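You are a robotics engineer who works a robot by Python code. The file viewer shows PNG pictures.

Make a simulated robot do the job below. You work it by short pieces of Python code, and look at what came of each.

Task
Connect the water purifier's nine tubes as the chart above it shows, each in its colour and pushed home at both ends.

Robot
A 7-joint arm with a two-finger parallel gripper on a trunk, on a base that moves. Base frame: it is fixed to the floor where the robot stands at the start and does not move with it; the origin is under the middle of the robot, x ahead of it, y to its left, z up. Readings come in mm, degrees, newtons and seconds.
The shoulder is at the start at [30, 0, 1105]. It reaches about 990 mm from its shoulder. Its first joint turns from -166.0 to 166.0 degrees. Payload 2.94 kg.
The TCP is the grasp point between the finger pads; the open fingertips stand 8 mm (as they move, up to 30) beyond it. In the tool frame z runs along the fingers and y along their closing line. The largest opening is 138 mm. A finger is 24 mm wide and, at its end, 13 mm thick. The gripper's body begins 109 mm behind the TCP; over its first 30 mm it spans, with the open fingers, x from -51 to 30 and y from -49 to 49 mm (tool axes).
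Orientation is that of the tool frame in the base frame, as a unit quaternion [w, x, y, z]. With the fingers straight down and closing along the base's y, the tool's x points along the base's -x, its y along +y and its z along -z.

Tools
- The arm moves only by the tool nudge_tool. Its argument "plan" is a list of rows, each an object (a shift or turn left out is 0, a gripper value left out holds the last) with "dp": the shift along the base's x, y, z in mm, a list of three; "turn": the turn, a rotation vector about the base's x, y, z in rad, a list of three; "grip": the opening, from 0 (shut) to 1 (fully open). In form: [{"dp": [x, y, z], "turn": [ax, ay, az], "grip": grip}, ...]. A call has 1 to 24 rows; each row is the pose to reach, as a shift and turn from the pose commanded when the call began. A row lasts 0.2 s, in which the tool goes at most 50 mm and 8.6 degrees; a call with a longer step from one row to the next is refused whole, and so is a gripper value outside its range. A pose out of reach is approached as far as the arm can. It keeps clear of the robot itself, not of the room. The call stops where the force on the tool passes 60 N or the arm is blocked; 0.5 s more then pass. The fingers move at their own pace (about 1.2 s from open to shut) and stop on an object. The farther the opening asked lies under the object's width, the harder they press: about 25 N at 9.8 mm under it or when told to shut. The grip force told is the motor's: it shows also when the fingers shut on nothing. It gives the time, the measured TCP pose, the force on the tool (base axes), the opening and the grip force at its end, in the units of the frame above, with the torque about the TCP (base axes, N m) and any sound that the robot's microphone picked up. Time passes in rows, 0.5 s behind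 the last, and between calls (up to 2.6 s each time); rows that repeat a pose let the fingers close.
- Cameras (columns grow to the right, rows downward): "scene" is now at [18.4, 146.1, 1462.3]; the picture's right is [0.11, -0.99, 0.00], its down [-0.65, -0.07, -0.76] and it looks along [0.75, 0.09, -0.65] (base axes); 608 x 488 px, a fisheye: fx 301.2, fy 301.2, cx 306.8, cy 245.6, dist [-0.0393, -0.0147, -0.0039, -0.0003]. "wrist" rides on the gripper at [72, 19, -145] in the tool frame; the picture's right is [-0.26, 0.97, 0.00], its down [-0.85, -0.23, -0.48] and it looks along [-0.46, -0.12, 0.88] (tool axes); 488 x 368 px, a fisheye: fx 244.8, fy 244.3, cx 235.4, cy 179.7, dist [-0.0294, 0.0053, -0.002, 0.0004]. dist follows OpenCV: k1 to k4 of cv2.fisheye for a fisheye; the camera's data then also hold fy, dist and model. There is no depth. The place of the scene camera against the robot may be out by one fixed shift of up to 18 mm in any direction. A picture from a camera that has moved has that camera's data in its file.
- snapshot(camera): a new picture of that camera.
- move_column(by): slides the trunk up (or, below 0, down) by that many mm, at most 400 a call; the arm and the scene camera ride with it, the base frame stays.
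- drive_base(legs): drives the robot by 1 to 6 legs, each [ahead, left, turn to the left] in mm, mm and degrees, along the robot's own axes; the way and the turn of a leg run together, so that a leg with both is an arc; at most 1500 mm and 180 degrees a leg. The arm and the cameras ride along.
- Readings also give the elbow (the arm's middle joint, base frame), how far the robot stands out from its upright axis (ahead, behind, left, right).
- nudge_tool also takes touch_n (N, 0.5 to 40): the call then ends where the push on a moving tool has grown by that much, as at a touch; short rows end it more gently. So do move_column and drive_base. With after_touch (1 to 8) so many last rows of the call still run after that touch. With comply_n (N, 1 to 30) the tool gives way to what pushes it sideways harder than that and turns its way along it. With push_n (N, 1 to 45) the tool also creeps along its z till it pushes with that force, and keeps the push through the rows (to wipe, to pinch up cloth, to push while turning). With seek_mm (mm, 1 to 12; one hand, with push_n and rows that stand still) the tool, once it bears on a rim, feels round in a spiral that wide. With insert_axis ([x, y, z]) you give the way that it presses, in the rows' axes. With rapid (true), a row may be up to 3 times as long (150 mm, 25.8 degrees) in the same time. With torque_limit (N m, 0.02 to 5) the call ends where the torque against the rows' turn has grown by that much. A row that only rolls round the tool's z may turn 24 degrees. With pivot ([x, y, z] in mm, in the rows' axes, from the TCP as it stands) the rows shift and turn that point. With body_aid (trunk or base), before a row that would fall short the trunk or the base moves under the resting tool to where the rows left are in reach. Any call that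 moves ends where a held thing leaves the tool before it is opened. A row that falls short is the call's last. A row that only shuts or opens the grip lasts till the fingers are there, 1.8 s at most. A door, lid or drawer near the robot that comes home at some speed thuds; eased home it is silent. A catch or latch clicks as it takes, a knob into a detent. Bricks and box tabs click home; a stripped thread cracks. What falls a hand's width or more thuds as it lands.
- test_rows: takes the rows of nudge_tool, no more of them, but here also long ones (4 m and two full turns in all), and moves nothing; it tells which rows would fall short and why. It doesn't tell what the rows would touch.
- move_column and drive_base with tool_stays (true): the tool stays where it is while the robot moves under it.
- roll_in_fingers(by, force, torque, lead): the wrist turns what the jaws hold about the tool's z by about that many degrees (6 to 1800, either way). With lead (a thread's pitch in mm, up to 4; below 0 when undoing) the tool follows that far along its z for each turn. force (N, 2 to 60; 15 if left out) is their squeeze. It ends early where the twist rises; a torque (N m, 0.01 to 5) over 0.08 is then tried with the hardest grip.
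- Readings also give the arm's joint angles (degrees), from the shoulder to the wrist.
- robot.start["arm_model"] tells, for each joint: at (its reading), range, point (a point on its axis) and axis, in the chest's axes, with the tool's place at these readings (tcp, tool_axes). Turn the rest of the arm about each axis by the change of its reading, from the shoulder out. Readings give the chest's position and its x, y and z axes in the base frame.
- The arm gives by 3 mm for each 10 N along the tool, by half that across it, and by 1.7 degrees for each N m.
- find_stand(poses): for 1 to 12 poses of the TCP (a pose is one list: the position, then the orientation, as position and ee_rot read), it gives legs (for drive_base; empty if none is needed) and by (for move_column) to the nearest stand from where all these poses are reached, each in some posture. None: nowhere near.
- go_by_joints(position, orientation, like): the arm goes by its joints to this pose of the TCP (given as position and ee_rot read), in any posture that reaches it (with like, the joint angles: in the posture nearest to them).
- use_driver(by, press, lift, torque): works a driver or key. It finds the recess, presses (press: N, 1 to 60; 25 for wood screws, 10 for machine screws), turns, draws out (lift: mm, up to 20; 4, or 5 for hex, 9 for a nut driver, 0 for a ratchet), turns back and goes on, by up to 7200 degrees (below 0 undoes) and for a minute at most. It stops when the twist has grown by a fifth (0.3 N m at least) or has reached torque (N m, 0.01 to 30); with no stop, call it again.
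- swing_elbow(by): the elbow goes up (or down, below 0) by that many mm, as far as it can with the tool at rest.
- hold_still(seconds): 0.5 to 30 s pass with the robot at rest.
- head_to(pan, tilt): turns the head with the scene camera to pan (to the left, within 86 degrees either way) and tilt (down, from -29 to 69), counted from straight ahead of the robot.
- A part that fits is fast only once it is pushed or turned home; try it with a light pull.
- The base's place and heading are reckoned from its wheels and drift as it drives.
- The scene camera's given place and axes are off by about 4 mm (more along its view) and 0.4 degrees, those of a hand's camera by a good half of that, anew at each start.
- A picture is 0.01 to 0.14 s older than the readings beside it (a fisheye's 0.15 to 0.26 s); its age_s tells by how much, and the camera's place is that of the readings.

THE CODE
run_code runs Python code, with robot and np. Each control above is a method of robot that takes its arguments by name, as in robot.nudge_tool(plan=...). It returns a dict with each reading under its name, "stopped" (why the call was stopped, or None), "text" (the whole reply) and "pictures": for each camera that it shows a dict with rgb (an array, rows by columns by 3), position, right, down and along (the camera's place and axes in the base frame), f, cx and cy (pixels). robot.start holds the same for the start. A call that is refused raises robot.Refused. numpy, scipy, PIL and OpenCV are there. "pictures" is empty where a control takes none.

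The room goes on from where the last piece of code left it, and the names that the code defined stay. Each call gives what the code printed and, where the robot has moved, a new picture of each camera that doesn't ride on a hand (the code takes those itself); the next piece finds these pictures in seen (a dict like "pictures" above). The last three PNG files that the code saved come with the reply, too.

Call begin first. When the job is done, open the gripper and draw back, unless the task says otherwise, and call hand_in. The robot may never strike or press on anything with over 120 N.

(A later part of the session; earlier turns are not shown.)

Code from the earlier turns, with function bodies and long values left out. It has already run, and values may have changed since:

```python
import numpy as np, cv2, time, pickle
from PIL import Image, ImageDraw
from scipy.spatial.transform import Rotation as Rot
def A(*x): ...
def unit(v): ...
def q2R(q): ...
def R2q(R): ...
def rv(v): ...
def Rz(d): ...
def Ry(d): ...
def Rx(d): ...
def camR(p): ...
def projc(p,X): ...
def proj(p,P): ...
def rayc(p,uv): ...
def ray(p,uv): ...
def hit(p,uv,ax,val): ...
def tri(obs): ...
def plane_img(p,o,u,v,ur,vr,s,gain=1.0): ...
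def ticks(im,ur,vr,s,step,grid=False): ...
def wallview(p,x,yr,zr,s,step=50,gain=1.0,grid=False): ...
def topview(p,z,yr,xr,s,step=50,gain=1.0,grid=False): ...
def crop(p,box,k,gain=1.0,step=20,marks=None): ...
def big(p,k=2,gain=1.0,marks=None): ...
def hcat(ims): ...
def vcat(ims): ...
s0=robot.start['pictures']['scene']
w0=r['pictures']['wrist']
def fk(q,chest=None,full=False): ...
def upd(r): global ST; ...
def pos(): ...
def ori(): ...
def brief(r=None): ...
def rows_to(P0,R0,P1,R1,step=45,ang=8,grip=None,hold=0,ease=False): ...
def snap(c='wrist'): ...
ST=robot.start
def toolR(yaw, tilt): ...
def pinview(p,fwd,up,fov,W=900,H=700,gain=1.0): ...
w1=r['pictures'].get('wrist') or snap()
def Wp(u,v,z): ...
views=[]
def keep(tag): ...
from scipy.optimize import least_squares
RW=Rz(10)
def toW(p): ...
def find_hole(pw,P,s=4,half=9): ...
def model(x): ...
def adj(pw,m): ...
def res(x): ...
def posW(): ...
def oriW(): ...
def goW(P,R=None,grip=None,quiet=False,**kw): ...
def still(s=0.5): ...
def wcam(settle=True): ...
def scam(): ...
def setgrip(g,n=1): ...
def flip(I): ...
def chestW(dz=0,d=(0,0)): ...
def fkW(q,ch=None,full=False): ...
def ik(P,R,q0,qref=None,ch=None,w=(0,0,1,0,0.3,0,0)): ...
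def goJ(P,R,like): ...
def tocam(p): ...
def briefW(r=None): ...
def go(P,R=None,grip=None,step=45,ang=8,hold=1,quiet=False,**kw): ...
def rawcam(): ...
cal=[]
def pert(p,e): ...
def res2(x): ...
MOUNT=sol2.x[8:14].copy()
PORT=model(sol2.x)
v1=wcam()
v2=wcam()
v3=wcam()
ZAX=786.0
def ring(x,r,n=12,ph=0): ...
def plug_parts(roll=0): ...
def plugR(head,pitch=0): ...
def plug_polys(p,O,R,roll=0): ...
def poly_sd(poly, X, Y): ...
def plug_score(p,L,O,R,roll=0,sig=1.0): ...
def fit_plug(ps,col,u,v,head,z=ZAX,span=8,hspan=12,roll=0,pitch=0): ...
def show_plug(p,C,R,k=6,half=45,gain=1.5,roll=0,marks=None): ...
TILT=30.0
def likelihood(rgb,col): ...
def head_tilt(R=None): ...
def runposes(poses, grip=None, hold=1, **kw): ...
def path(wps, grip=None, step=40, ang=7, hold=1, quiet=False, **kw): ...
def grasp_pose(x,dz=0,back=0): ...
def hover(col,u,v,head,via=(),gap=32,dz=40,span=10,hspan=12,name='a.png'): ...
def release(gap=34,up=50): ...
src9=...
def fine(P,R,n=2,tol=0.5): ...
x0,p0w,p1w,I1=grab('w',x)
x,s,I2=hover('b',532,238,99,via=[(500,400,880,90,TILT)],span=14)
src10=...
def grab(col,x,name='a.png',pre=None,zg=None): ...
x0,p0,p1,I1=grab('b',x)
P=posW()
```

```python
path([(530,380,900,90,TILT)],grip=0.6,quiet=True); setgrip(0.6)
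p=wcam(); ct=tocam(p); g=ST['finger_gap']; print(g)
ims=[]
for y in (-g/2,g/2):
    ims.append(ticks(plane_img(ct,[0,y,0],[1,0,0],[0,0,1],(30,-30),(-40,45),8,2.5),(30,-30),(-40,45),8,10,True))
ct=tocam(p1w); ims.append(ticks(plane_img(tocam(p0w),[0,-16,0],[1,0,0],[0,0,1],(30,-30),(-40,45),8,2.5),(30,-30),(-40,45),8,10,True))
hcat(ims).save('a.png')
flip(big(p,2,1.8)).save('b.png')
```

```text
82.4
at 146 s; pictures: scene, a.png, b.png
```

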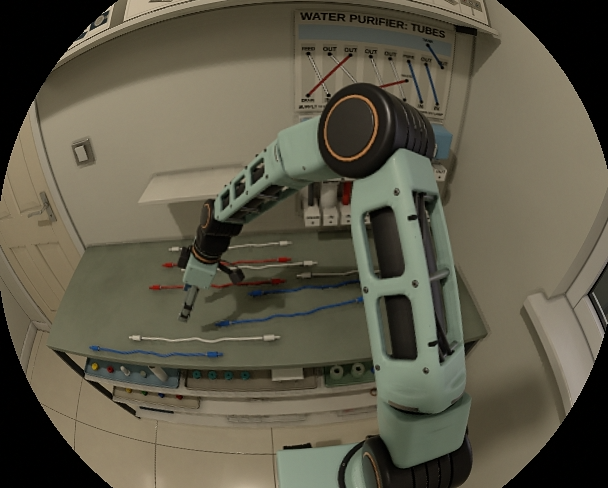

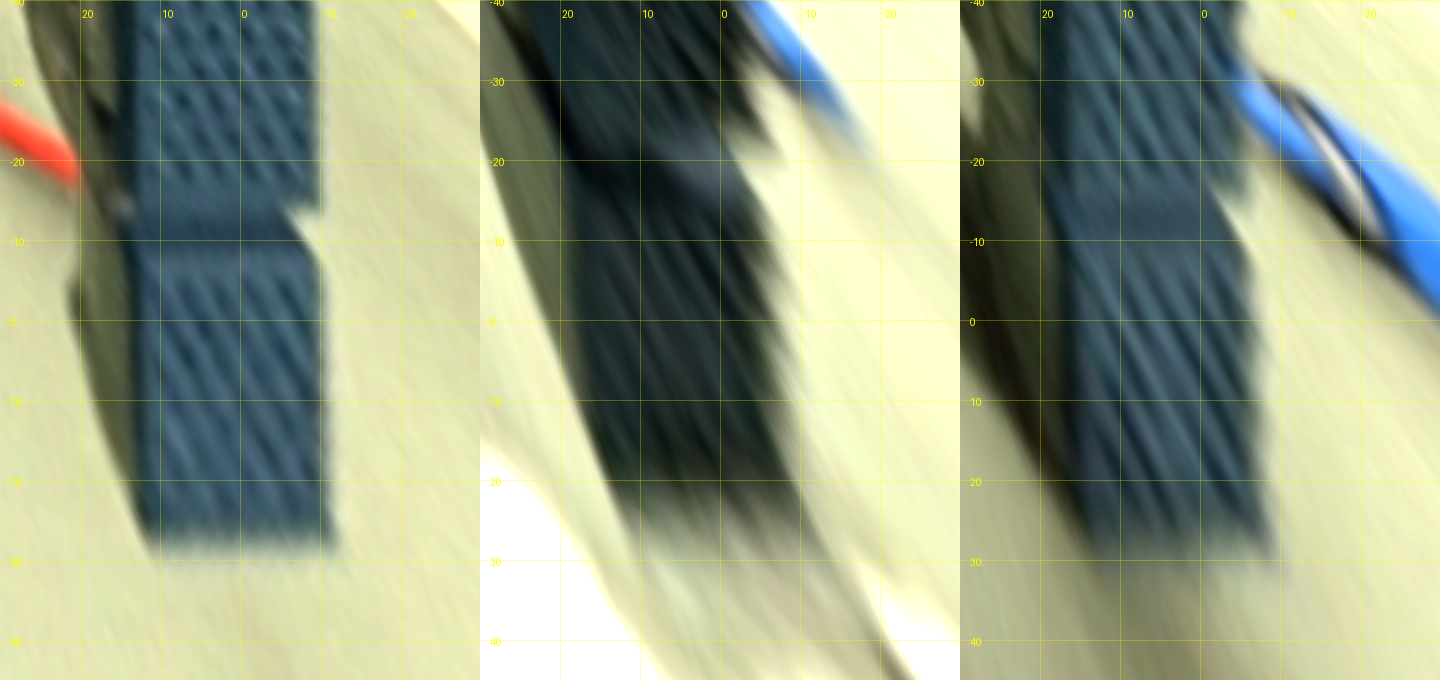

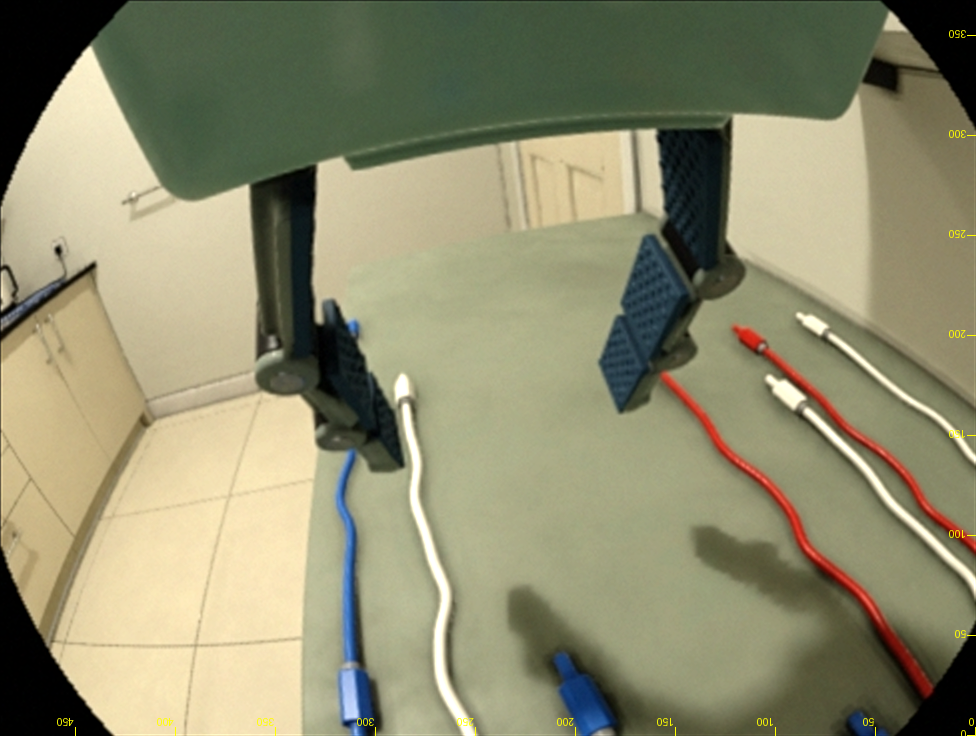

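```python
src11=r'''
SHAPE=dict(HL=26.0,SL=15.0,HR=7.5,CL=4.5,CR=4.8)
def hull(uv): return cv2.convexHull(uv.astype(np.float32))[:,0]
def layers(p,O,R,roll=0,sh=None):
    sh=sh or SHAPE; hl,sl,hr,cl,cr=[sh[k] for k in ('HL','SL','HR','CL','CR')]
    pr=lambda X: proj(p,O+X@R.T)
    c=R.T@(p['position']-O)
    a=ring(-hl,hr,6,roll); b=ring(0,hr,6,roll)
    stub=[hull(pr(np.r_[ring(0,3.2,16),ring(sl-1.0,3.2,16),ring(sl,2.3,16)]))]
    fac=[]
    for i in range(6):
        j=(i+1)%6; n=(a[i]+a[j])*A(0,1,1)
        fac.append(hull(pr(np.array([a[i],a[j],b[j],b[i]]))) if n@(c-a[i])>0 else None)
    rear=[hull(pr(a)) if c[0]<-hl else None]; front=[hull(pr(b)) if c[0]>0 else None]
    col=[hull(pr(np.r_[ring(-hl-cl,cr,16),ring(-hl,cr,16)])),hull(pr(ring(-hl-cl,cr,16))) if c[0]<-hl-cl else None]
    tube=[hull(pr(np.r_[ring(-hl-cl-16,3.2,16),ring(-hl-cl,3.2,16)]))]
    if c[0]<-hl/2: return stub+front+fac+rear+col+tube
    return tube+col+rear+fac+front+stub
def sd_pts(poly,X,Y):
    e=np.roll(poly,-1,0)-poly; n=np.stack([-e[:,1],e[:,0]],1); L=np.hypot(*n.T); ok=L>1e-6
    if ok.sum()<3: return np.full(X.shape,-9.0)
    n=n[ok]/L[ok,None]; a=poly[ok]; n*=np.sign(((poly.mean(0)-a)*n).sum(1))[:,None]
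    return ((X[:,None]-a[:,0])*n[:,0]+(Y[:,None]-a[:,1])*n[:,1]).min(1)
from scipy.special import erf
class Patch:
    def __init__(s,p,O,R,roll=0,band=3.5,keep=None,nsec=14):
        s.p=p; ls=[l for l in layers(p,O,R,roll) if l is not None]; al=np.concatenate(ls); H,W=p['rgb'].shape[:2]
        x0,y0=np.maximum(al.min(0).astype(int)-6,0); x1,y1=np.minimum(al.max(0).astype(int)+7,[W,H])
        Y,X=np.mgrid[y0:y1,x0:x1]; X=X.ravel().astype(float); Y=Y.ravel().astype(float)
        d=np.max([sd_pts(l,X,Y) for l in ls],0)
        e=proj(p,O+R[:,0]*(-SHAPE['HL']-SHAPE['CL']-7)); t=proj(p,O+R[:,0]*SHAPE['SL']); ax=unit(t-e)
        al=(X-e[0])*ax[0]+(Y-e[1])*ax[1]; sd=(X-e[0])*ax[1]-(Y-e[1])*ax[0]
        m=(d>-band)&(al>0)
        if keep is not None: m&=keep(X,Y)
        s.X,s.Y=X[m],Y[m]; f=p['rgb'][s.Y.astype(int),s.X.astype(int)].astype(float)
        y=f@A(.3,.59,.11); s.I=np.stack([y,0.5*(f[:,2]-y),0.5*(f[:,0]-y)],1)
        Lx=np.linalg.norm(t-e); ang=np.arctan2(sd[m]*2.2,al[m]-Lx/2)
        c=np.arange(nsec)*2*np.pi/nsec; dd=np.abs((ang[:,None]-c+np.pi)%(2*np.pi)-np.pi)
        s.B=np.clip(1-dd/(2*np.pi/nsec),0,None)
    def res(s,O,R,roll=0,sh=None,sig=0.75):
        ls=layers(s.p,O,R,roll,sh); cols=[]; rem=np.ones(len(s.X)); 
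        al=[None if l is None else 0.5*(1+erf(sd_pts(l,s.X,s.Y)/(sig*1.414))) for l in ls]
        # facets tile the hexagon: add them, paint the rest over one another
        groups=[[i] for i in range(len(ls))]
        k0=2 if (R.T@(s.p['position']-O))[0]<-SHAPE['HL']/2 else 3
        hx=list(range(1,9)) if k0==2 else list(range(3,11))
        order=[[0],hx,[9],[10],[11]] if k0==2 else [[0],[1],[2],hx,[11]]
        for g in order[::-1]:
            a=[al[i] for i in g if al[i] is not None]
            if not a: continue
            tot=np.sum(a,0)
            if len(a)>1:
                whole=0.5*(1+erf(sd_pts(hull(np.concatenate([ls[i] for i in g if ls[i] is not None])),s.X,s.Y)/(sig*1.414)))
                a=[x*whole/(tot+1e-6) for x in a]; tot=whole
            cols+=[x*rem for x in a]; rem=rem*(1-np.clip(tot,0,1))
        M=np.c_[np.array(cols).T,s.B*rem[:,None]]
        mu=s.I.mean(0); G=M.T@M+0.3*np.eye(M.shape[1])
        co=np.linalg.solve(G,M.T@(s.I-mu))
        return (M@co+mu-s.I).ravel()
def refine(p,x,z=ZAX,roll=0,pitch=0,free=(0,1,2),n=2):
    # x: hexagon centre u, v, heading
    y=np.array([x[0],x[1],x[2],z,pitch,roll],float); free=list(free)
    def OR(y):
        R=plugR(y[2],y[4]); return A(y[0],y[1],y[3])+R[:,0]*SHAPE['HL']/2,R,y[5]
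    for it in range(n):
        pt=Patch(p,*OR(y))
        def f(d):
            w=y.copy(); w[free]+=d; return pt.res(*OR(w))
        s=least_squares(f,np.zeros(len(free)),jac=lambda d: np.stack([(f(d+0.1*e)-f(d-0.1*e))/0.2 for e in np.eye(len(d))],1),loss='soft_l1',f_scale=6,max_nfev=15); y[free]+=s.x
    return y,float(np.sqrt(np.mean(s.fun**2)))
def show2(p,O,R,roll=0,k=6,half=36,gain=1.5,marks=None):
    c=proj(p,O-R[:,0]*10).astype(int); box=(c[0]-half,c[1]-half,c[0]+half,c[1]+half)
    I=crop(p,box,k,gain,1000,marks); d=ImageDraw.Draw(I,'RGBA')
    for q in layers(p,O,R,roll)[:-1]:
        if q is None: continue
        pts=[((a-box[0])*k,(b-box[1])*k) for a,b in q]; d.line(pts+pts[:1],fill=(255,0,255,130))
    return flip(I)
def yOR(y):
    R=plugR(y[2],y[4]); return A(y[0],y[1],y[3])+R[:,0]*SHAPE['HL']/2,R,y[5]
'''
open('lib11.py','w').write(src11); exec(src11)
tests=[(v1,(504.6,-266.7,-88)),(v2,(505.3,-268.2,-88)),(v3,(504.6,-268.3,-88)),(v3,(449.4,-234.8,-91)),(p0w,(492.66,113.55,91.8)),(p0,(534.5,239.4,99.8))]
ims=[]; ys=[]
for p,x in tests:
    t=time.time(); y,e=refine(p,x); print(y,round(e,1),round(time.time()-t,1)); ys.append(y); ims.append(show2(p,*yOR(y),k=5))
vcat([hcat(ims[:3]),hcat(ims[3:])]).save('a.png')
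pts=[Patch(p,*yOR(y)) for (p,x),y in zip(tests,ys)]
keys=list(SHAPE)
def f(d):
    sh={k:SHAPE[k]+d[i] for i,k in enumerate(keys)}; out=[]
    for i,pt in enumerate(pts):
        y=ys[i].copy(); y[:3]+=d[5+3*i:8+3*i]; out.append(pt.res(*yOR(y),sh=sh))
    return np.concatenate(out)
s=least_squares(f,np.zeros(5+3*len(pts)),jac=lambda d: np.stack([(f(d+0.1*e)-f(d-0.1*e))/0.2 for e in np.eye(len(d))],1),loss='soft_l1',f_scale=6,max_nfev=8)
print({k:round(SHAPE[k]+s.x[i],2) for i,k in enumerate(keys)})
```

```text
[ 504.79 -266.34  -88.48  786.      0.      0.  ] 4.6 0.7
[ 505.46 -267.82  -88.42  786.      0.      0.  ] 4.4 0.6
[ 504.51 -267.86  -88.13  786.      0.      0.  ] 4.5 0.6
[ 448.62 -234.33  -89.12  786.      0.      0.  ] 4.4 1.2
[492.99 114.29  91.38 786.     0.     0.  ] 4.5 0.5
[535.5  238.87  99.42 786.     0.     0.  ] 4.0 0.9
{'HL': np.float64(25.84), 'SL': np.float64(14.9), 'HR': np.float64(7.31), 'CL': np.float64(4.37), 'CR': np.float64(4.03)}
at 146 s; pictures: a.png
```

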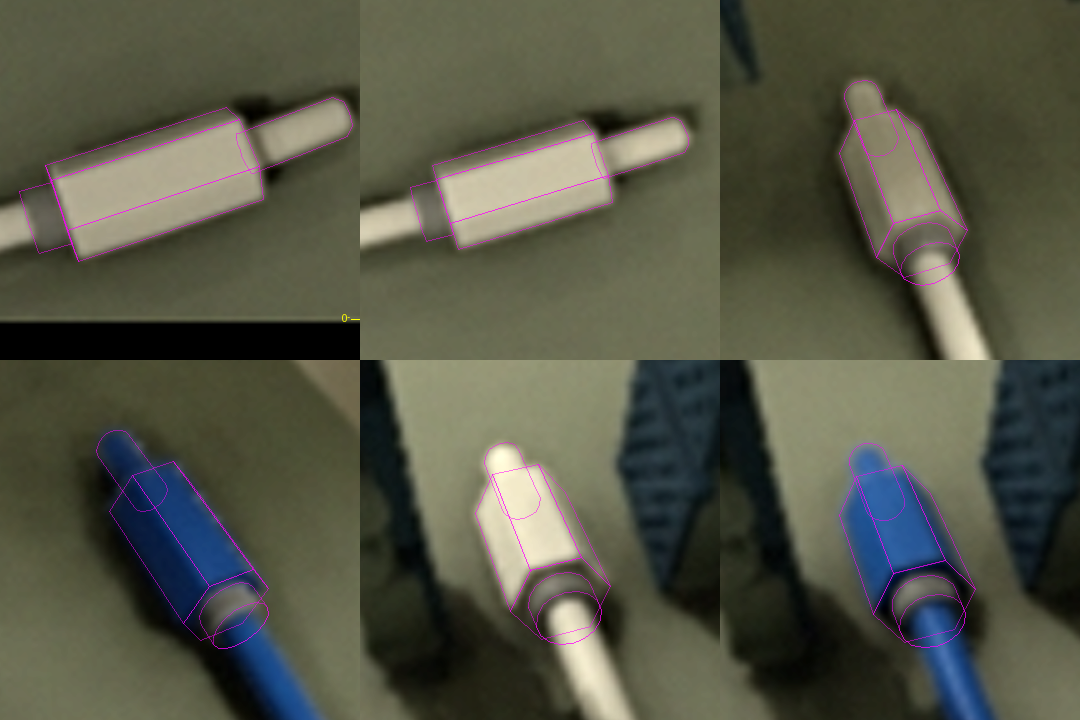

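```python
src12=r'''
SHAPE.update(HL=26.0,SL=15.0,HR=7.4,CL=4.2,CR=4.3); HL=26.0; SL=15.0
TILT=22.0; SF=24.5; ZG=810.8
def hover(col,u,v,head,via=(),gap=32,dz=40,span=10,hspan=12,name='a.png'):
    path(list(via)+[grasp_pose((u,v,head),dz)],grip=gap/138,quiet=True)
    p=wcam(); x,s=fit_plug(p,col,u,v,head,span=span,hspan=hspan); y,e=refine(p,x,free=(0,1,2)); print('plug',y[:3],round(s,2),round(e,1),end=' '); briefW()
    I=hcat([flip(big(p,1,1.5)),show2(p,*yOR(y),k=5)])
    if name: I.save(name)
    return y[:3],s,I
def rel(d,R=None,n=1,hold=1,grip=None,**kw):
    rows=[]
    w=np.zeros(3) if R is None else RW@np.asarray(R,float)
    for i in range(1,n+1):
        row={'dp':(RW@np.asarray(d,float)*i/n).tolist(),'turn':(w*i/n).tolist()}
        if grip is not None: row['grip']=float(grip)
        rows.append(row)
    rows+=[dict(rows[-1]) for _ in range(hold)]
    return upd(robot.nudge_tool(plan=rows,**kw))
def Fw():
    return RW.T@np.array(ST.get('mean force',ST['force']))
def grab(col,x,name='a.png',pre=None):
    x=np.array(x,float)
    path([grasp_pose(x,16)],quiet=True,hold=0); path([grasp_pose(x,4)],step=8,hold=1,quiet=True)
    p0=wcam(); y,e=refine(p0,x); x0=y[:3]
    if np.hypot(*(x0-x)[:2])>5 or abs(x0[2]-x[2])>8:
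        print('fit moved',x,x0); show2(p0,*yOR(y)).save(name); raise RuntimeError('check')
    x0[2]=(x0[2]+x[2])/2
    g=grasp_pose(x0,3); runposes([(A(*g[:3]),toolR(g[3],g[4]))],hold=0,grip=21/138)
    r=rel((0,0,-7),n=7,hold=0,touch_n=2)
    p0=wcam(); F0=Fw()
    setgrip(0); p1=wcam(); print('grab',x0,round(e,1),'F0',F0.round(1),end=' '); briefW()
    y1,e=refine(p1,x0,free=(0,1))
    O,R,_=yOR(y1); h,t=head_tilt(); print('  hex front from TCP (s,l,z):',(Rz(-h)@(O-posW())).round(1),'head',round(h,1),'tilt',round(t,1))
    I=hcat(([pre] if pre else [])+[show2(p0,*yOR(np.r_[x0,ZAX,0,0]),k=5),show2(p1,*yOR(y1),k=5)])
    if name: I.save(name)
    if not 11<ST['finger_gap']<17: raise RuntimeError('gap')
    return y1,p0,p1,I
'''
open('lib12.py','w').write(src12); exec(src12)
p=wcam(); print(hit(p,(488-580/2,368-700/2),2,ZAX))
x,s,I=hover('b',540,300,97,span=14)
```

```text
[527.86 308.96 786.  ]
plug [530.89 301.23  96.93] 0.29 5.1 t148 P [542.8 289.  852.4] F [-0.4 -0.2  0.3] gap 32.6 gf 0.1 q [1, 45, 31, 101, 0, 33, -76] el [365, 14, 1341]
at 148 s; pictures: scene, a.png
```

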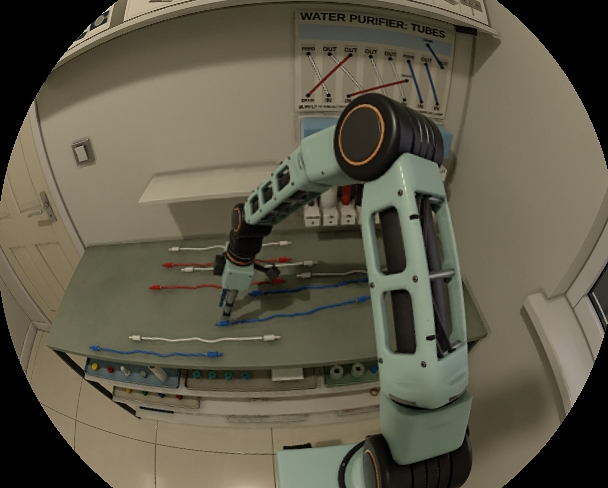

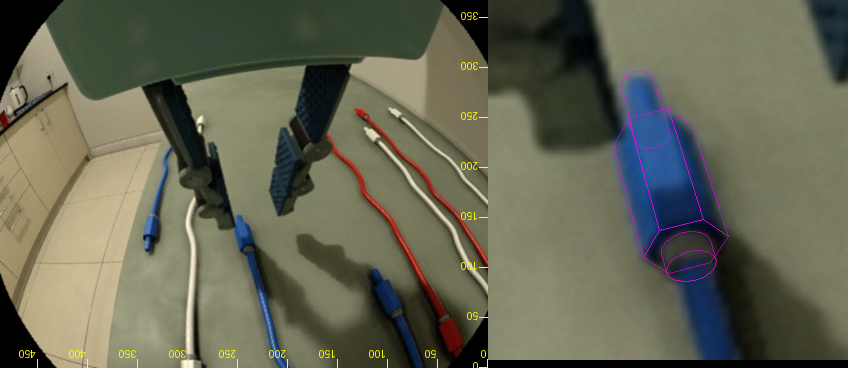

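```python
y1,p0,p1,I=grab('b',x)
ims=[I]
P=posW()
for w in [(P[0],P[1]+5,819,97,TILT),(532,340,819,85,TILT),(532,380,825,100,TILT),(532,420,825,90,TILT)]:
    path([w],step=30)
    p=wcam(); ims.append(flip(crop(p,(195,120,267,192),5,1.5,1000)))
vcat([ims[0],hcat(ims[1:])]).save('a.png')
```

```text
grab [529.88 302.52  96.73] 4.0 F0 [-0.2 -0.1  0.3] t154 P [531.1 290.3 811.1] F [-0.1 -0.2 -0.3] gap 15.1 gf 24.8 q [0, 48, 30, 104, -1, 26, -77] el [379, 16, 1324] 
  hex front from TCP (s,l,z): [ 23.8   0.8 -25.1] head 97.0 tilt 22.1
t155 P [530.9 296.3 819.9] F [ 0.8 -0.5 -0.2] gap 15.1 gf 25.1 q [-1, 48, 30, 103, 0, 29, -76] el [376, 21, 1324] 
t157 P [533.5 340.4 818.6] F [0.9 0.1 0.1] gap 15.1 gf 24.6 q [-10, 46, 24, 103, 3, 21, -62] el [364, 67, 1331] 
t158 P [530.  379.1 825.5] F [ 0.1 -0.6 -0.8] gap 15.1 gf 24.8 q [-12, 51, 28, 93, -2, 32, -70] el [380, 75, 1306] 
t160 P [532.4 419.7 823.8] F [ 0.8  0.2 -0.5] gap 15.1 gf 24.8 q [-19, 51, 24, 91, 1, 28, -58] el [366, 111, 1307]
at 160 s; pictures: scene, a.png
```

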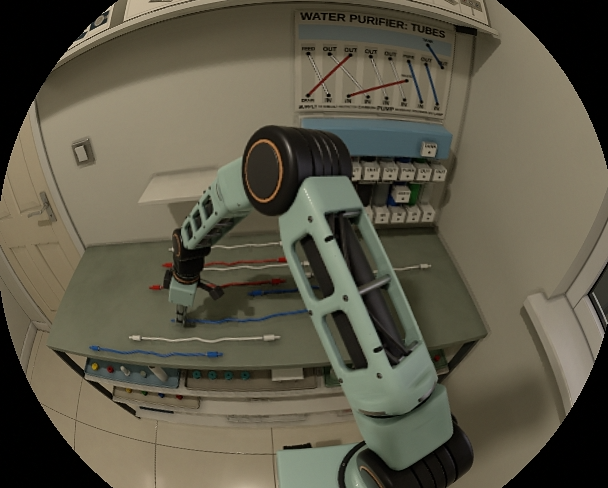

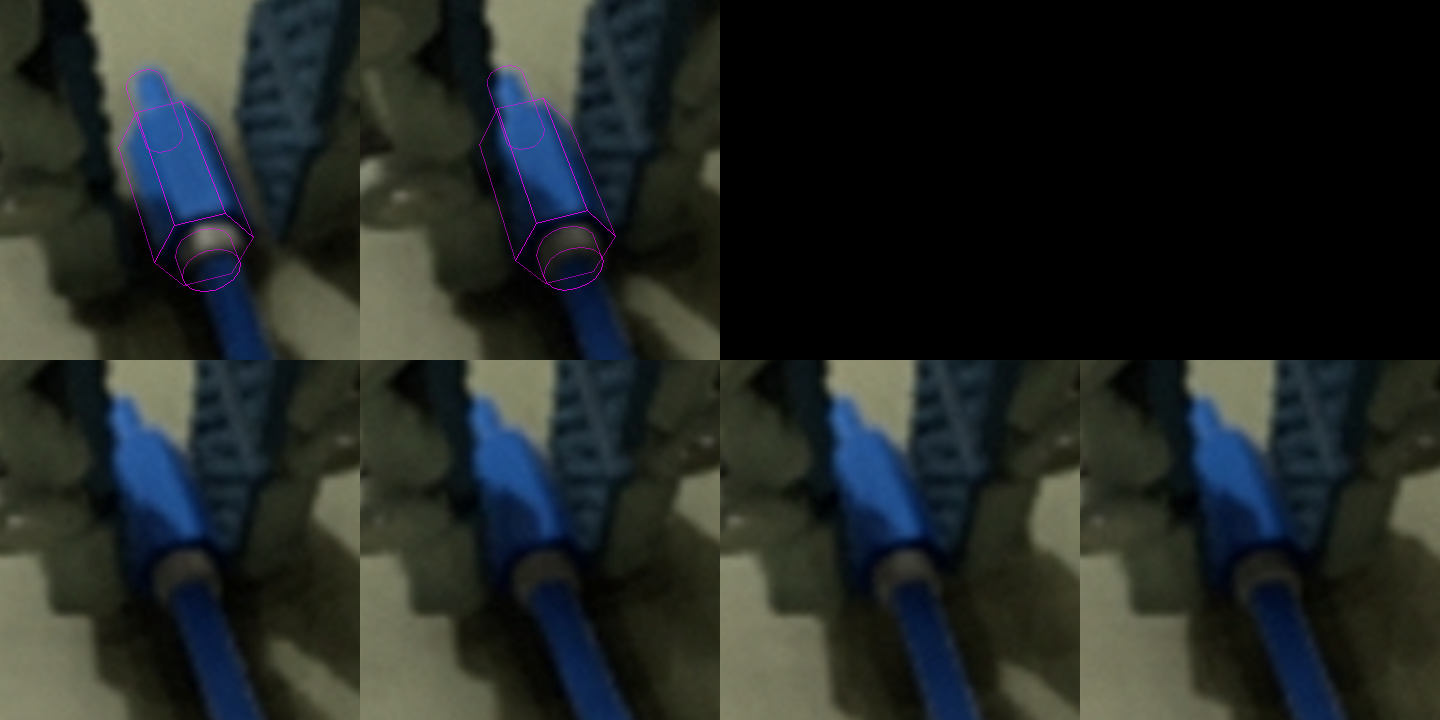

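```python
path([(535,505,822,90,TILT),(535,510,813,90,TILT)],step=30,quiet=True)
release()
x,s,I2=hover('w',687,64,90,via=[(600,200,900,90,TILT),(680,70,880,90,TILT)],span=12)
```

```text
plug [688.7   69.15  89.99] 0.5 3.6 t166 P [685.8  53.7 852.9] F [ 0.1  0.2 -0.2] gap 31.7 gf 0.0 q [20, 55, 26, 77, 1, 53, -95] el [389, -97, 1288]
at 166 s; pictures: scene, a.png
```

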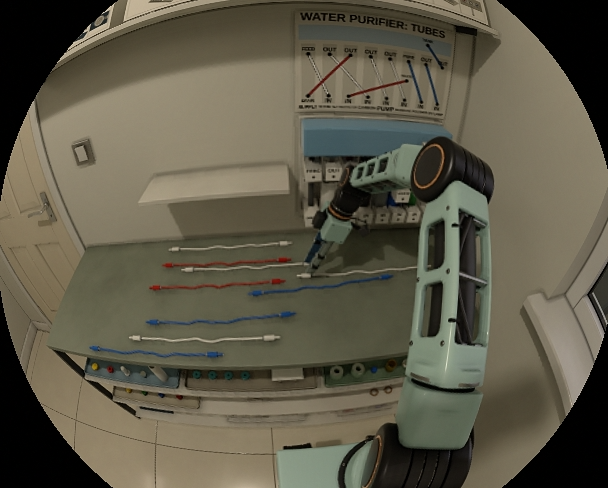

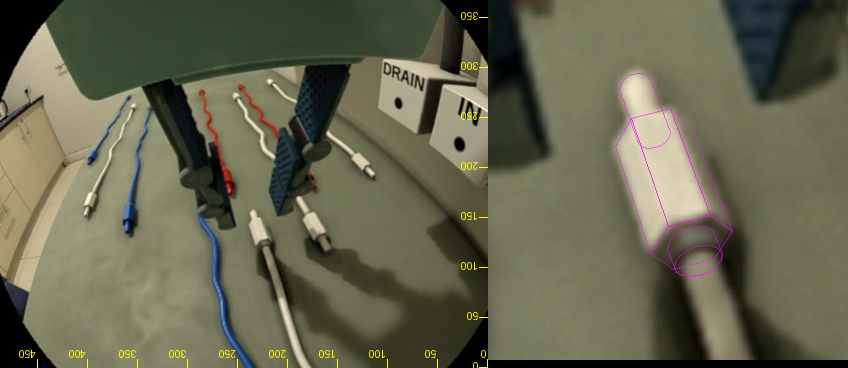

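```python
S0,W0=toW(s0),adj(toW(w0),MOUNT)
print('shelf FR',tri([(S0,(900/3,576/3)),(W0,(497/2,545/2))]))
print('shelf FL',tri([(S0,(458/3,596/3)),(W0,(755/2,452/2))]))
W1=adj(toW(w1),MOUNT)
def pv2px(x,y):
    f=650/np.tan(np.radians(47.5)); d=A(f,-(x-650),-(y-500)); return proj(W1,W1['position']+d)
print('shelf FR',tri([(S0,(900/3,576/3)),(W0,(497/2,545/2)),(W1,pv2px(296,930))]))
print('shelf BR',tri([(S0,(895/3,500/3)),(W1,pv2px(400,803))]))
print('ledge back',hit(W1,pv2px(100,208),0,888))
zb=hit(W1,pv2px(100,208),0,888)[2]; print('ledge front',hit(W1,pv2px(100,80),2,zb))
```

```text
shelf FR (array([ 729.23,  117.56, 1054.75]), [0.7424059450940312, 0.7542998731747237])
shelf FL (array([ 574.57,  424.86, 1174.59]), [10.118365581201317, 13.018943468475827])
shelf FR (array([ 755.44,  111.62, 1039.35]), [1.5077621158006849, 2.773183383816252, 3.1707702022097055])
shelf BR (array([ 917.7 ,  113.9 , 1039.33]), [0.34836606244440044, 0.4642832558620168])
ledge back [ 888.    343.15 1532.3 ]
ledge front [ 741.83  208.18 1532.3 ]
at 166 s; pictures: none, as the robot has not moved
```

```python
vs=[adj(toW(views[2]),MOUNT),adj(cal[8],MOUNT),adj(cal[5],MOUNT),W1]
hcat([topview(p,1040,(260,40),(920,680),2,20,1.3,True) for p in vs]).save('a.png')
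```

```text
at 166 s; pictures: a.png
```

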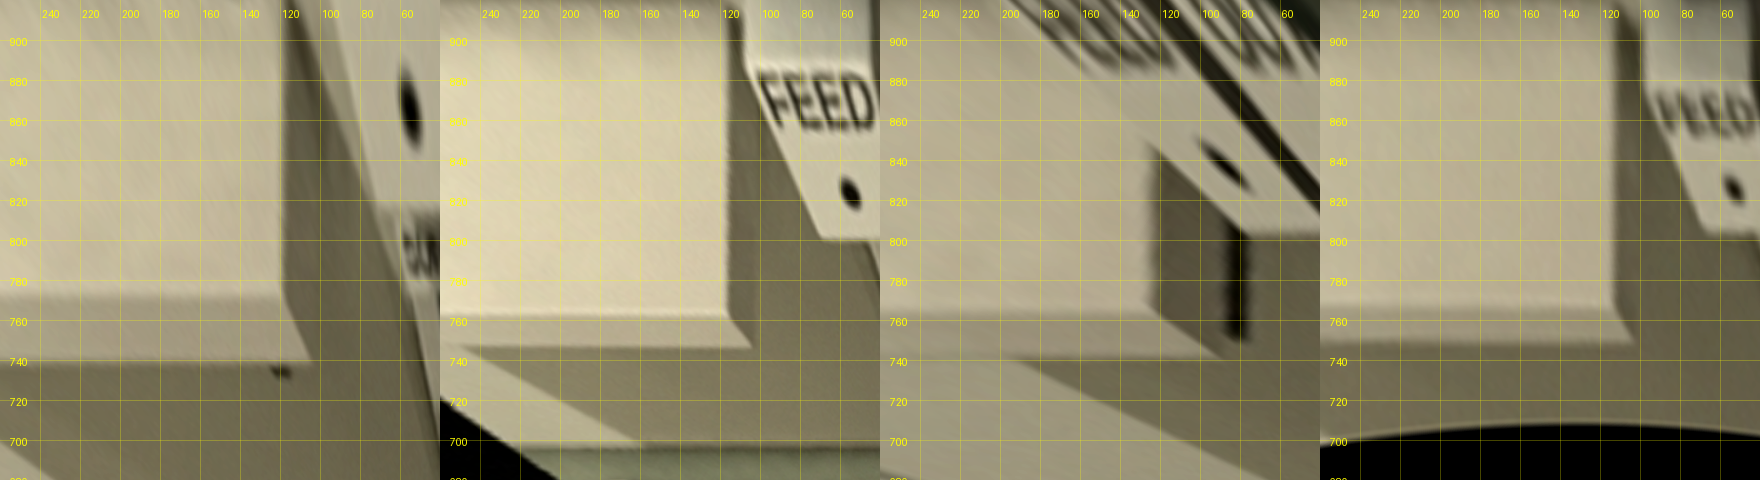

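```python
y1,p0,p1,I1=grab('w',x)
P=posW()
path([(P[0],P[1]+10,830,85,TILT),(692,120,835,75,TILT),(694,300,828,75,TILT),(694,305,813,75,TILT)],step=30,quiet=True)
release(gap=26)
x,s,I2=hover('b',657,-168,-86,via=[(600,150,930,60,15),(600,-50,940,0,15),(640,-170,900,-86,TILT)],span=12)
hcat([I1,I2]).save('a.png')
```

```text
grab [689.13  70.21  89.89] 4.7 F0 [-0.3 -0.5  0.9] t172 P [687.1  58.3 811.1] F [0.1 0.2 0.4] gap 15.4 gf 25.2 q [20, 59, 26, 77, 0, 48, -95] el [402, -95, 1263] 
  hex front from TCP (s,l,z): [ 22.1  -0.  -25.1] head 89.8 tilt 21.9
plug [ 660.08 -163.35  -83.89] 0.28 2.3 t184 P [ 657.  -157.   850.2] F [-0.1  0.5  0.1] gap 32.1 gf 0.0 q [-21, 56, -41, 87, 16, 43, 70] el [389, 91, 1288]
at 184 s; pictures: scene, a.png
```

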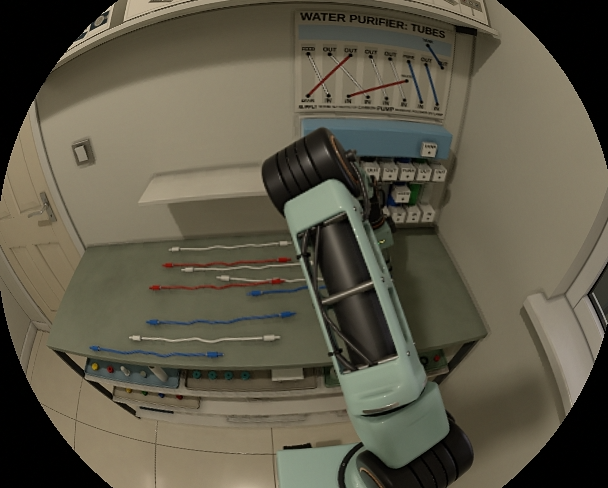

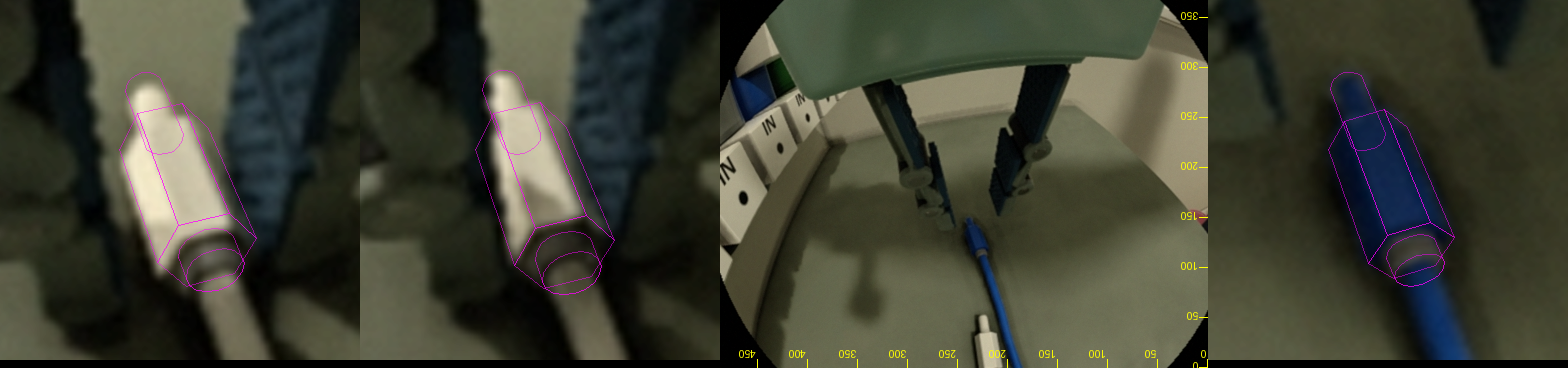

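```python
vs=[v1,v2,v3,adj(cal[16],MOUNT)]
hcat([topview(p,779.5,(-340,-500),(950,380),1.5,20,1.3,True) for p in vs]+[crop(seen['scene'],(240,100,460,330),3,1.4)]).save('a.png')
```

```text
at 184 s; pictures: a.png
```

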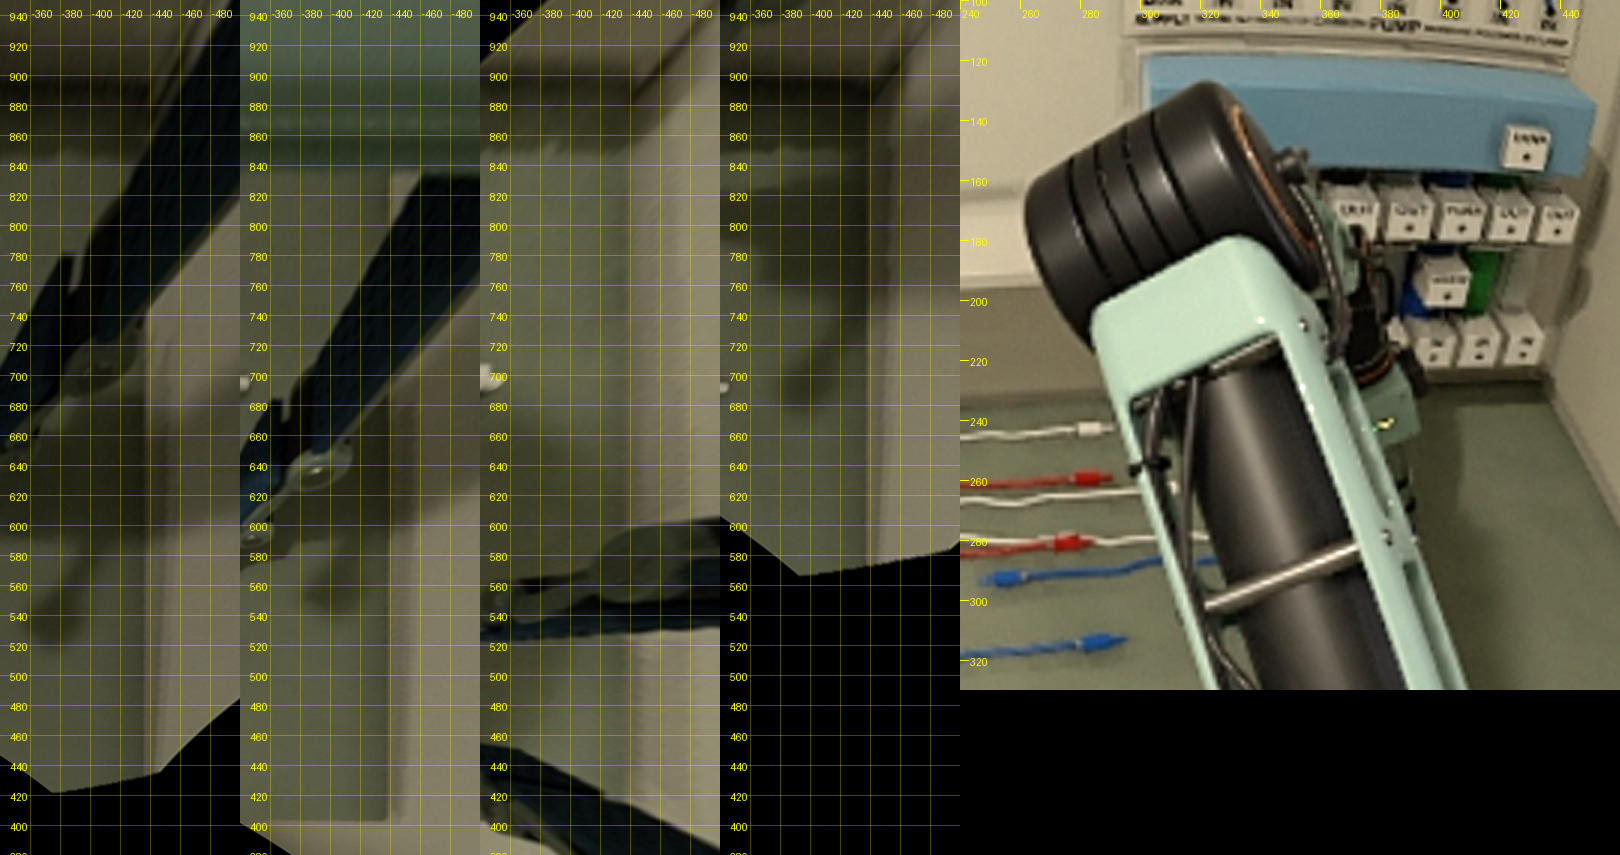

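```python
src13=r'''
ZH=-25.05
def handcam(p):
    # camera in the level hand frame: origin TCP, x along the held plug
    q=dict(p); R=p['R']@toolR(0,TILT).T; q['position']=R.T@(p['position']-p['tcp'])
    for k in ('right','down','along'): q[k]=R.T@p[k]
    return q
def grab(col,x,name='a.png',pre=None,g0=21):
    x=np.array(x,float)
    path([grasp_pose(x,16)],quiet=True,hold=0); path([grasp_pose(x,5)],step=8,hold=1,quiet=True)
    p0=wcam(); y,e=refine(p0,x); x0=y[:3]
    if np.hypot(*(x0-x)[:2])>5 or abs(x0[2]-x[2])>8:
        print('fit moved',x,x0); show2(p0,*yOR(y)).save(name); raise RuntimeError('check')
    x0[2]=(x0[2]+x[2])/2
    g=grasp_pose(x0,3); runposes([(A(*g[:3]),toolR(g[3],g[4]))],hold=1,grip=g0/138)
    for it in range(3):
        r=rel((0,0,-7),n=7,hold=0,touch_n=2)
        if posW()[2]>812.6: 
            print('early stop',posW()[2].round(1)); r=rel((0,0,-4),n=4,hold=0,touch_n=3)
        p0=wcam(); F0=Fw(); h,t=head_tilt()
        yh,e=refine(handcam(p0),(SF-13,0.5,0),z=ZH); err=yh[0]+13-SF
        if abs(err)<1.1 and abs(yh[1])<2.5 or it==2: break
        rel((0,0,2),hold=0); rel(Rz(h)@A(err,yh[1]-0.4,0),hold=1)
    setgrip(0); p1=wcam(); print('grab tries',it+1,'open fit',yh[:3].round(1),'F0',F0.round(1),end=' '); briefW()
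    y1,e=refine(handcam(p1),(yh[0],0.5,0),z=ZH,free=(0,1)); print('  in hand',y1.round(1),round(e,1))
    I=hcat(([pre] if pre else [])+[show2(handcam(p0),*yOR(yh),k=5),show2(handcam(p1),*yOR(y1),k=5)])
    if name: I.save(name)
    if not 11<ST['finger_gap']<17: raise RuntimeError('gap')
    return y1,p0,p1,I
USED=set()
def locate(p,show=False):
    # correct the camera pose from the free port holes
    found=[]
    for n,P in PORT.items():
        if n in USED: continue
        uv=proj(p,P)
        if not(5<uv[0]<483 and 5<uv[1]<363) or unit(P-p['position'])[0]<0.38: continue
        h=find_hole(p,P)
        if h is not None: found.append((n,h))
    if len(found)<2: print('few holes',len(found)); return p,[n for n,h in found],np.zeros(6)
    med=np.median([h-PORT[n] for n,h in found],0)
    found=[(n,proj(p,h)) for n,h in found if np.linalg.norm(h-PORT[n]-med)<2.0]
    X=np.array([PORT[n] for n,_ in found]); U=np.array([u for _,u in found])
    s=least_squares(lambda e: np.r_[((proj(pert(p,e),X)-U)/0.15).ravel(),e/A(1.2,1.2,1.2,.15,.15,.15)],np.zeros(6),loss='soft_l1')
    q=pert(p,s.x); q['tcp']=p['tcp']+s.x[:3]; q['R']=rv(np.radians(s.x[3:]))@p['R']
    return q,[n for n,_ in found],s.x
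def tip_of(q,y):
    O,R,_=yOR(y); Rl=q['R']@toolR(0,TILT).T
    return q['tcp']+Rl@(O+R[:,0]*SL),Rl@R[:,0]
def pre_pose(port,y,gap):
    O,R,_=yOR(y); t=O+R[:,0]*SL; P=PORT[port]-A(gap,0,0)-t
    return (P[0],P[1],P[2],0,TILT)
def look(port,y,free=(0,1),k=6):
    p=wcam(); q,f,e=locate(p)
    y2,err=refine(handcam(p),y[:3],z=y[3],pitch=y[4],roll=y[5],free=free)
    t,d=tip_of(q,y)
    print(port,'holes',len(f),'corr',e[:3].round(1),'tip-port',(t-PORT[port]).round(1),'dir',np.degrees(d[1:]).round(1),'refit',(y2-y).round(1)[list(free)],round(err,1),'gap',ST['finger_gap'])
    I=show2(handcam(p),*yOR(y),k=k,marks=[proj(q,PORT[port])])
    return p,q,t-PORT[port],y2,I
'''
import inspect
src13=src13+'''
def pert(p,e):
    q=dict(p); R=rv(np.radians(e[3:])); q['position']=p['tcp']+R@(p['position']-p['tcp'])+e[:3]
    for k in ('right','down','along'): q[k]=R@p[k]
    return q
'''
open('lib13.py','w').write(src13); exec(src13)
yh,p0,p1,I1=grab('b',x)
P=posW()
path([(P[0]-10,P[1]-5,850,-84,TILT),(560,-250,900,-70,TILT),(560,-320,925,-40,TILT),(620,-335,930,-10,TILT),pre_pose('B8',yh,40)],step=25,ang=6)
p,q,e,y2,I2=look('B8',yh)
hcat([I1,I2,flip(big(p,1,1.5))]).save('a.png')
```

```text
grab tries 1 open fit [12.1  1.8 -0.1] F0 [0.1 0.1 0.4] t190 P [ 655.3 -148.7  812. ] F [-0.1 -0.  -0.7] gap 15.3 gf 24.5 q [-21, 59, -39, 88, 17, 38, 69] el [400, 94, 1269] 
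  in hand [ 11.8   2.5   0.  -25.    0.    0. ] 2.5
t194 P [ 707.6 -338.8  928.5] F [-0.6 -0.1  0.2] gap 15.3 gf 25.1 q [38, 49, 9, 70, 7, 43, -38] el [322, -178, 1315] 
B8 holes 8 corr [ 0.3  0.5 -0.7] tip-port [-39.3  -0.3  -1.2] dir [-0.3  0.2] refit [ 3.1 -2. ] 4.3 gap 15.3
at 195 s; pictures: scene, a.png
```

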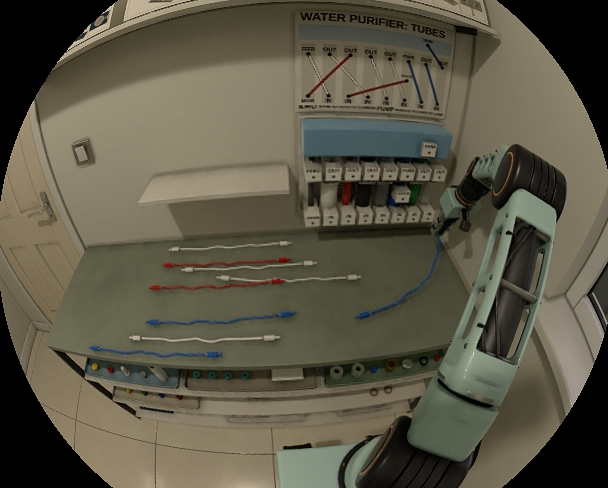

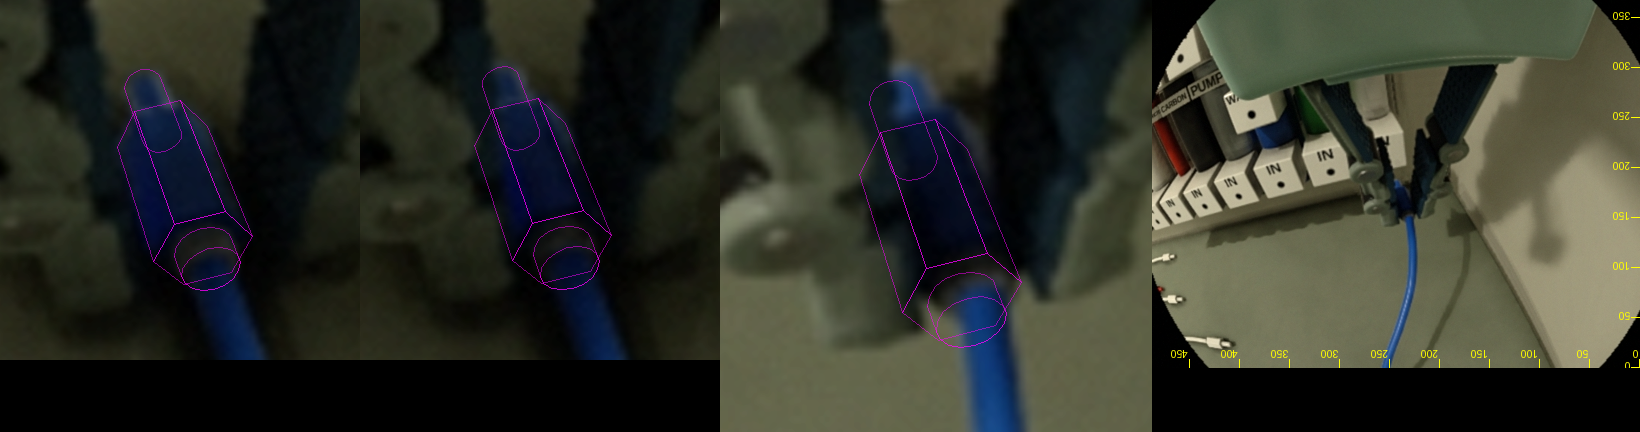

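```python
def avgcam(n=4):
    p=wcam(); acc=p['rgb'].astype(np.float32)
    for i in range(n-1): acc+=robot.snapshot(camera='wrist')['pictures']['wrist']['rgb']
    p['rgb']=(acc/n); return p
def gam(p,g=0.55):
    q=dict(p); q['rgb']=(255*(np.asarray(p['rgb'],np.float32)/255)**g).astype(np.float32); return q
pa=avgcam()
box=(200,120,264,200)
hcat([flip(crop(gam(pp),box,8,1.3,10)) for pp in (p0,p1,pa)]).save('a.png')
for fr in [(0,1),(0,1,4),(0,1,2,4),(0,1,2,4,5)]:
    print(fr,refine(handcam(gam(pa)),(14,0.5,0),z=ZH,free=fr),refine(handcam(gam(p1)),(13,0.5,0),z=ZH,free=fr))
```

```text
(0, 1) (array([ 15.2 ,   0.36,   0.  , -25.05,   0.  ,   0.  ]), 7.412901599135623) (array([ 12.9 ,   2.37,   0.  , -25.05,   0.  ,   0.  ]), 5.4091351132190235)
(0, 1, 4) (array([ 14.27,   0.48,   0.  , -25.05,  -4.03,   0.  ]), 7.133974695731987) (array([ 11.13,   2.69,   0.  , -25.05,  -7.2 ,   0.  ]), 4.8691030782692595)
(0, 1, 2, 4) (array([ 14.21,   0.09,  -1.86, -25.05,  -4.81,   0.  ]), 6.941119819685245) (array([  8.71,   0.83,  -7.31, -25.05, -13.27,   0.  ]), 4.479006931510403)
(0, 1, 2, 4, 5) (array([ 14.2 ,   0.03,  -2.1 , -25.05,  -4.91,  -3.31]), 6.969603534860543) (array([  8.84,   0.91,  -6.98, -25.05, -13.02,   3.46]), 4.557697586081486)
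at 196 s; pictures: scene, a.png
```

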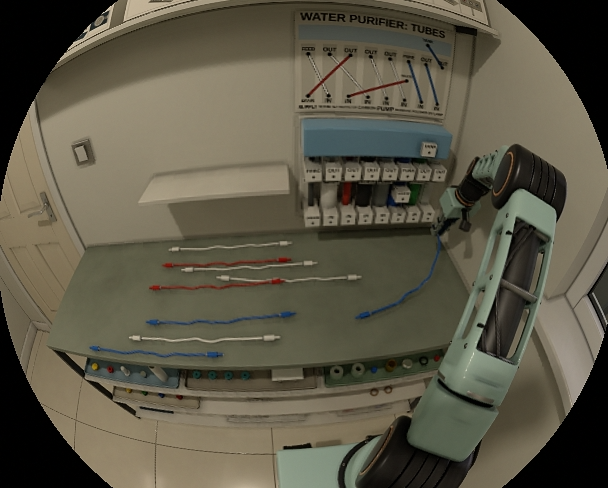

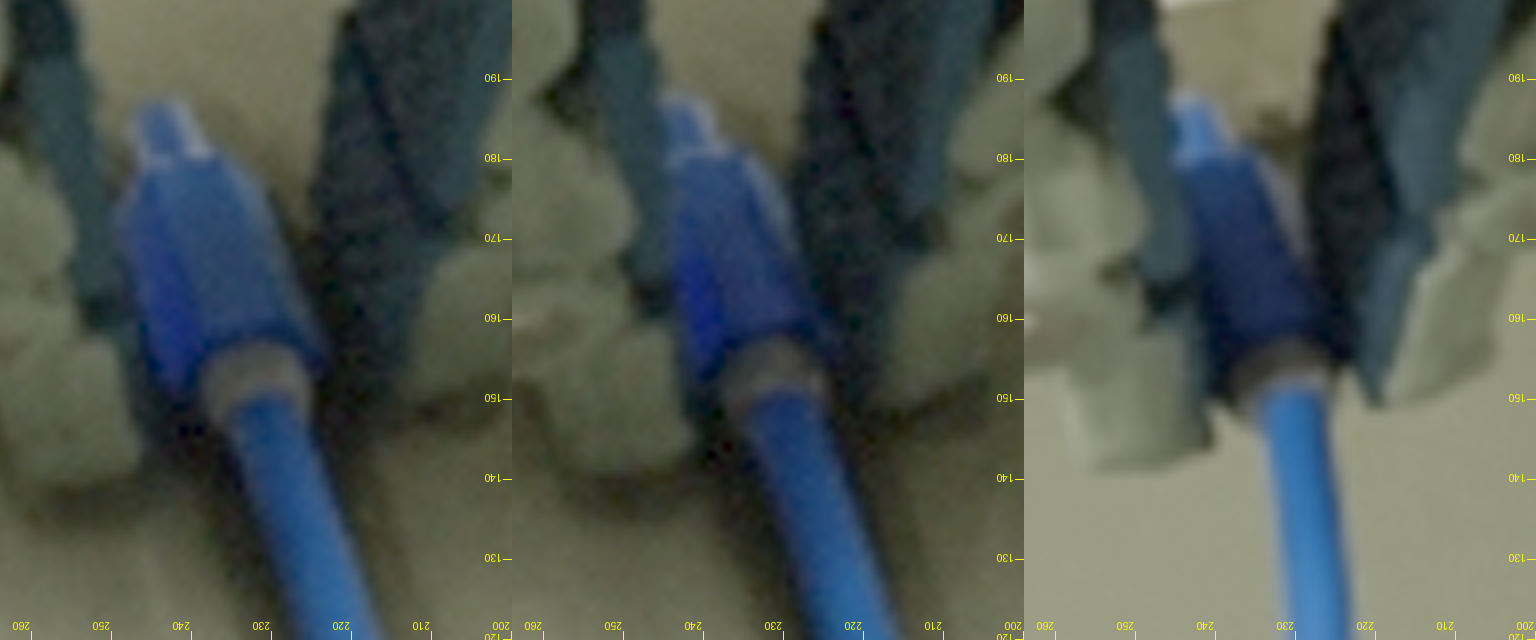

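```python
src14=r'''
def avgcam(n=3):
    p=wcam(); acc=p['rgb'].astype(np.float32)
    for i in range(n-1): acc+=robot.snapshot(camera='wrist')['pictures']['wrist']['rgb']
    p['rgb']=(acc/n); return p
def gam(p,g=0.55):
    q=dict(p); q['rgb']=(255*(np.asarray(p['rgb'],np.float32)/255)**g).astype(np.float32); return q
def finger_keep(gap):
    # drop the pixels behind the near (left) finger
    sh=(gap-15.3)*0.66
    return lambda X,Y: X<np.interp(Y,[143,160,170,190,200],[240.0,242.5,243.5,245.3,246])+sh-0.8
def refine(p,x,z=ZAX,roll=0,pitch=0,free=(0,1,2),n=2,keep=None,starts=((0,0),),g=0.55):
    p=gam(p,g); best=None; free=list(free)
    y0=np.array([x[0],x[1],x[2],z,pitch,roll],float)
    def run(y,pt):
        def f(d):
            w=y.copy(); w[free]+=d; return pt.res(*yOR(w))
        s=least_squares(f,np.zeros(len(free)),jac=lambda d: np.stack([(f(d+0.1*e)-f(d-0.1*e))/0.2 for e in np.eye(len(d))],1),loss='soft_l1',f_scale=6,max_nfev=15)
        w=y.copy(); w[free]+=s.x; return s.cost,float(np.sqrt(np.mean(s.fun**2))),w
    pt=Patch(p,*yOR(y0),keep=keep,band=4.5); out=[]
    for a,b in starts:
        y=y0.copy(); y[:2]+=(Rz(y0[2])@A(a,b,0))[:2]; out.append(run(y,pt))
    c,e,y=min(out,key=lambda t:t[0])
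    for it in range(n-1): c,e,y=run(y,Patch(p,*yOR(y),keep=keep))
    return y,e
ST3=((0,0),(2.5,0),(-2.5,0))
def show2(p,O,R,roll=0,k=6,half=36,gain=1.25,marks=None):
    c=proj(p,O-R[:,0]*10).astype(int); box=(c[0]-half,c[1]-half,c[0]+half,c[1]+half)
    I=crop(gam(p,0.65),box,k,gain,1000,marks); d=ImageDraw.Draw(I,'RGBA')
    for q in layers(p,O,R,roll)[:-1]:
        if q is None: continue
        pts=[((a-box[0])*k,(b-box[1])*k) for a,b in q]; d.line(pts+pts[:1],fill=(255,0,255,120))
    return flip(I)
'''
open('lib14.py','w').write(src14); exec(src14)
ims=[]
for pp in (p0,p1,pa):
    for fr in [(0,1),(0,1,2,4)]:
        y,e=refine(handcam(pp),(12.5,0.5,0),z=ZH,free=fr,keep=finger_keep(pp['gap']),starts=ST3); print(y.round(1),round(e,1))
        ims.append(show2(handcam(pp),*yOR(y),k=7,half=30))
vcat([hcat(ims[::2]),hcat(ims[1::2])]).save('a.png')
```

```text
[ 12.7   1.8   0.  -25.    0.    0. ] 4.2
[ 11.3   1.9  -0.7 -25.   -5.3   0. ] 3.7
[ 13.1   2.3   0.  -25.    0.    0. ] 4.8
[  8.7   0.6  -7.7 -25.  -13.3   0. ] 4.2
[ 15.2   0.4   0.  -25.    0.    0. ] 6.5
[ 14.5   0.3  -0.7 -25.   -3.4   0. ] 6.2
at 196 s; pictures: a.png
```

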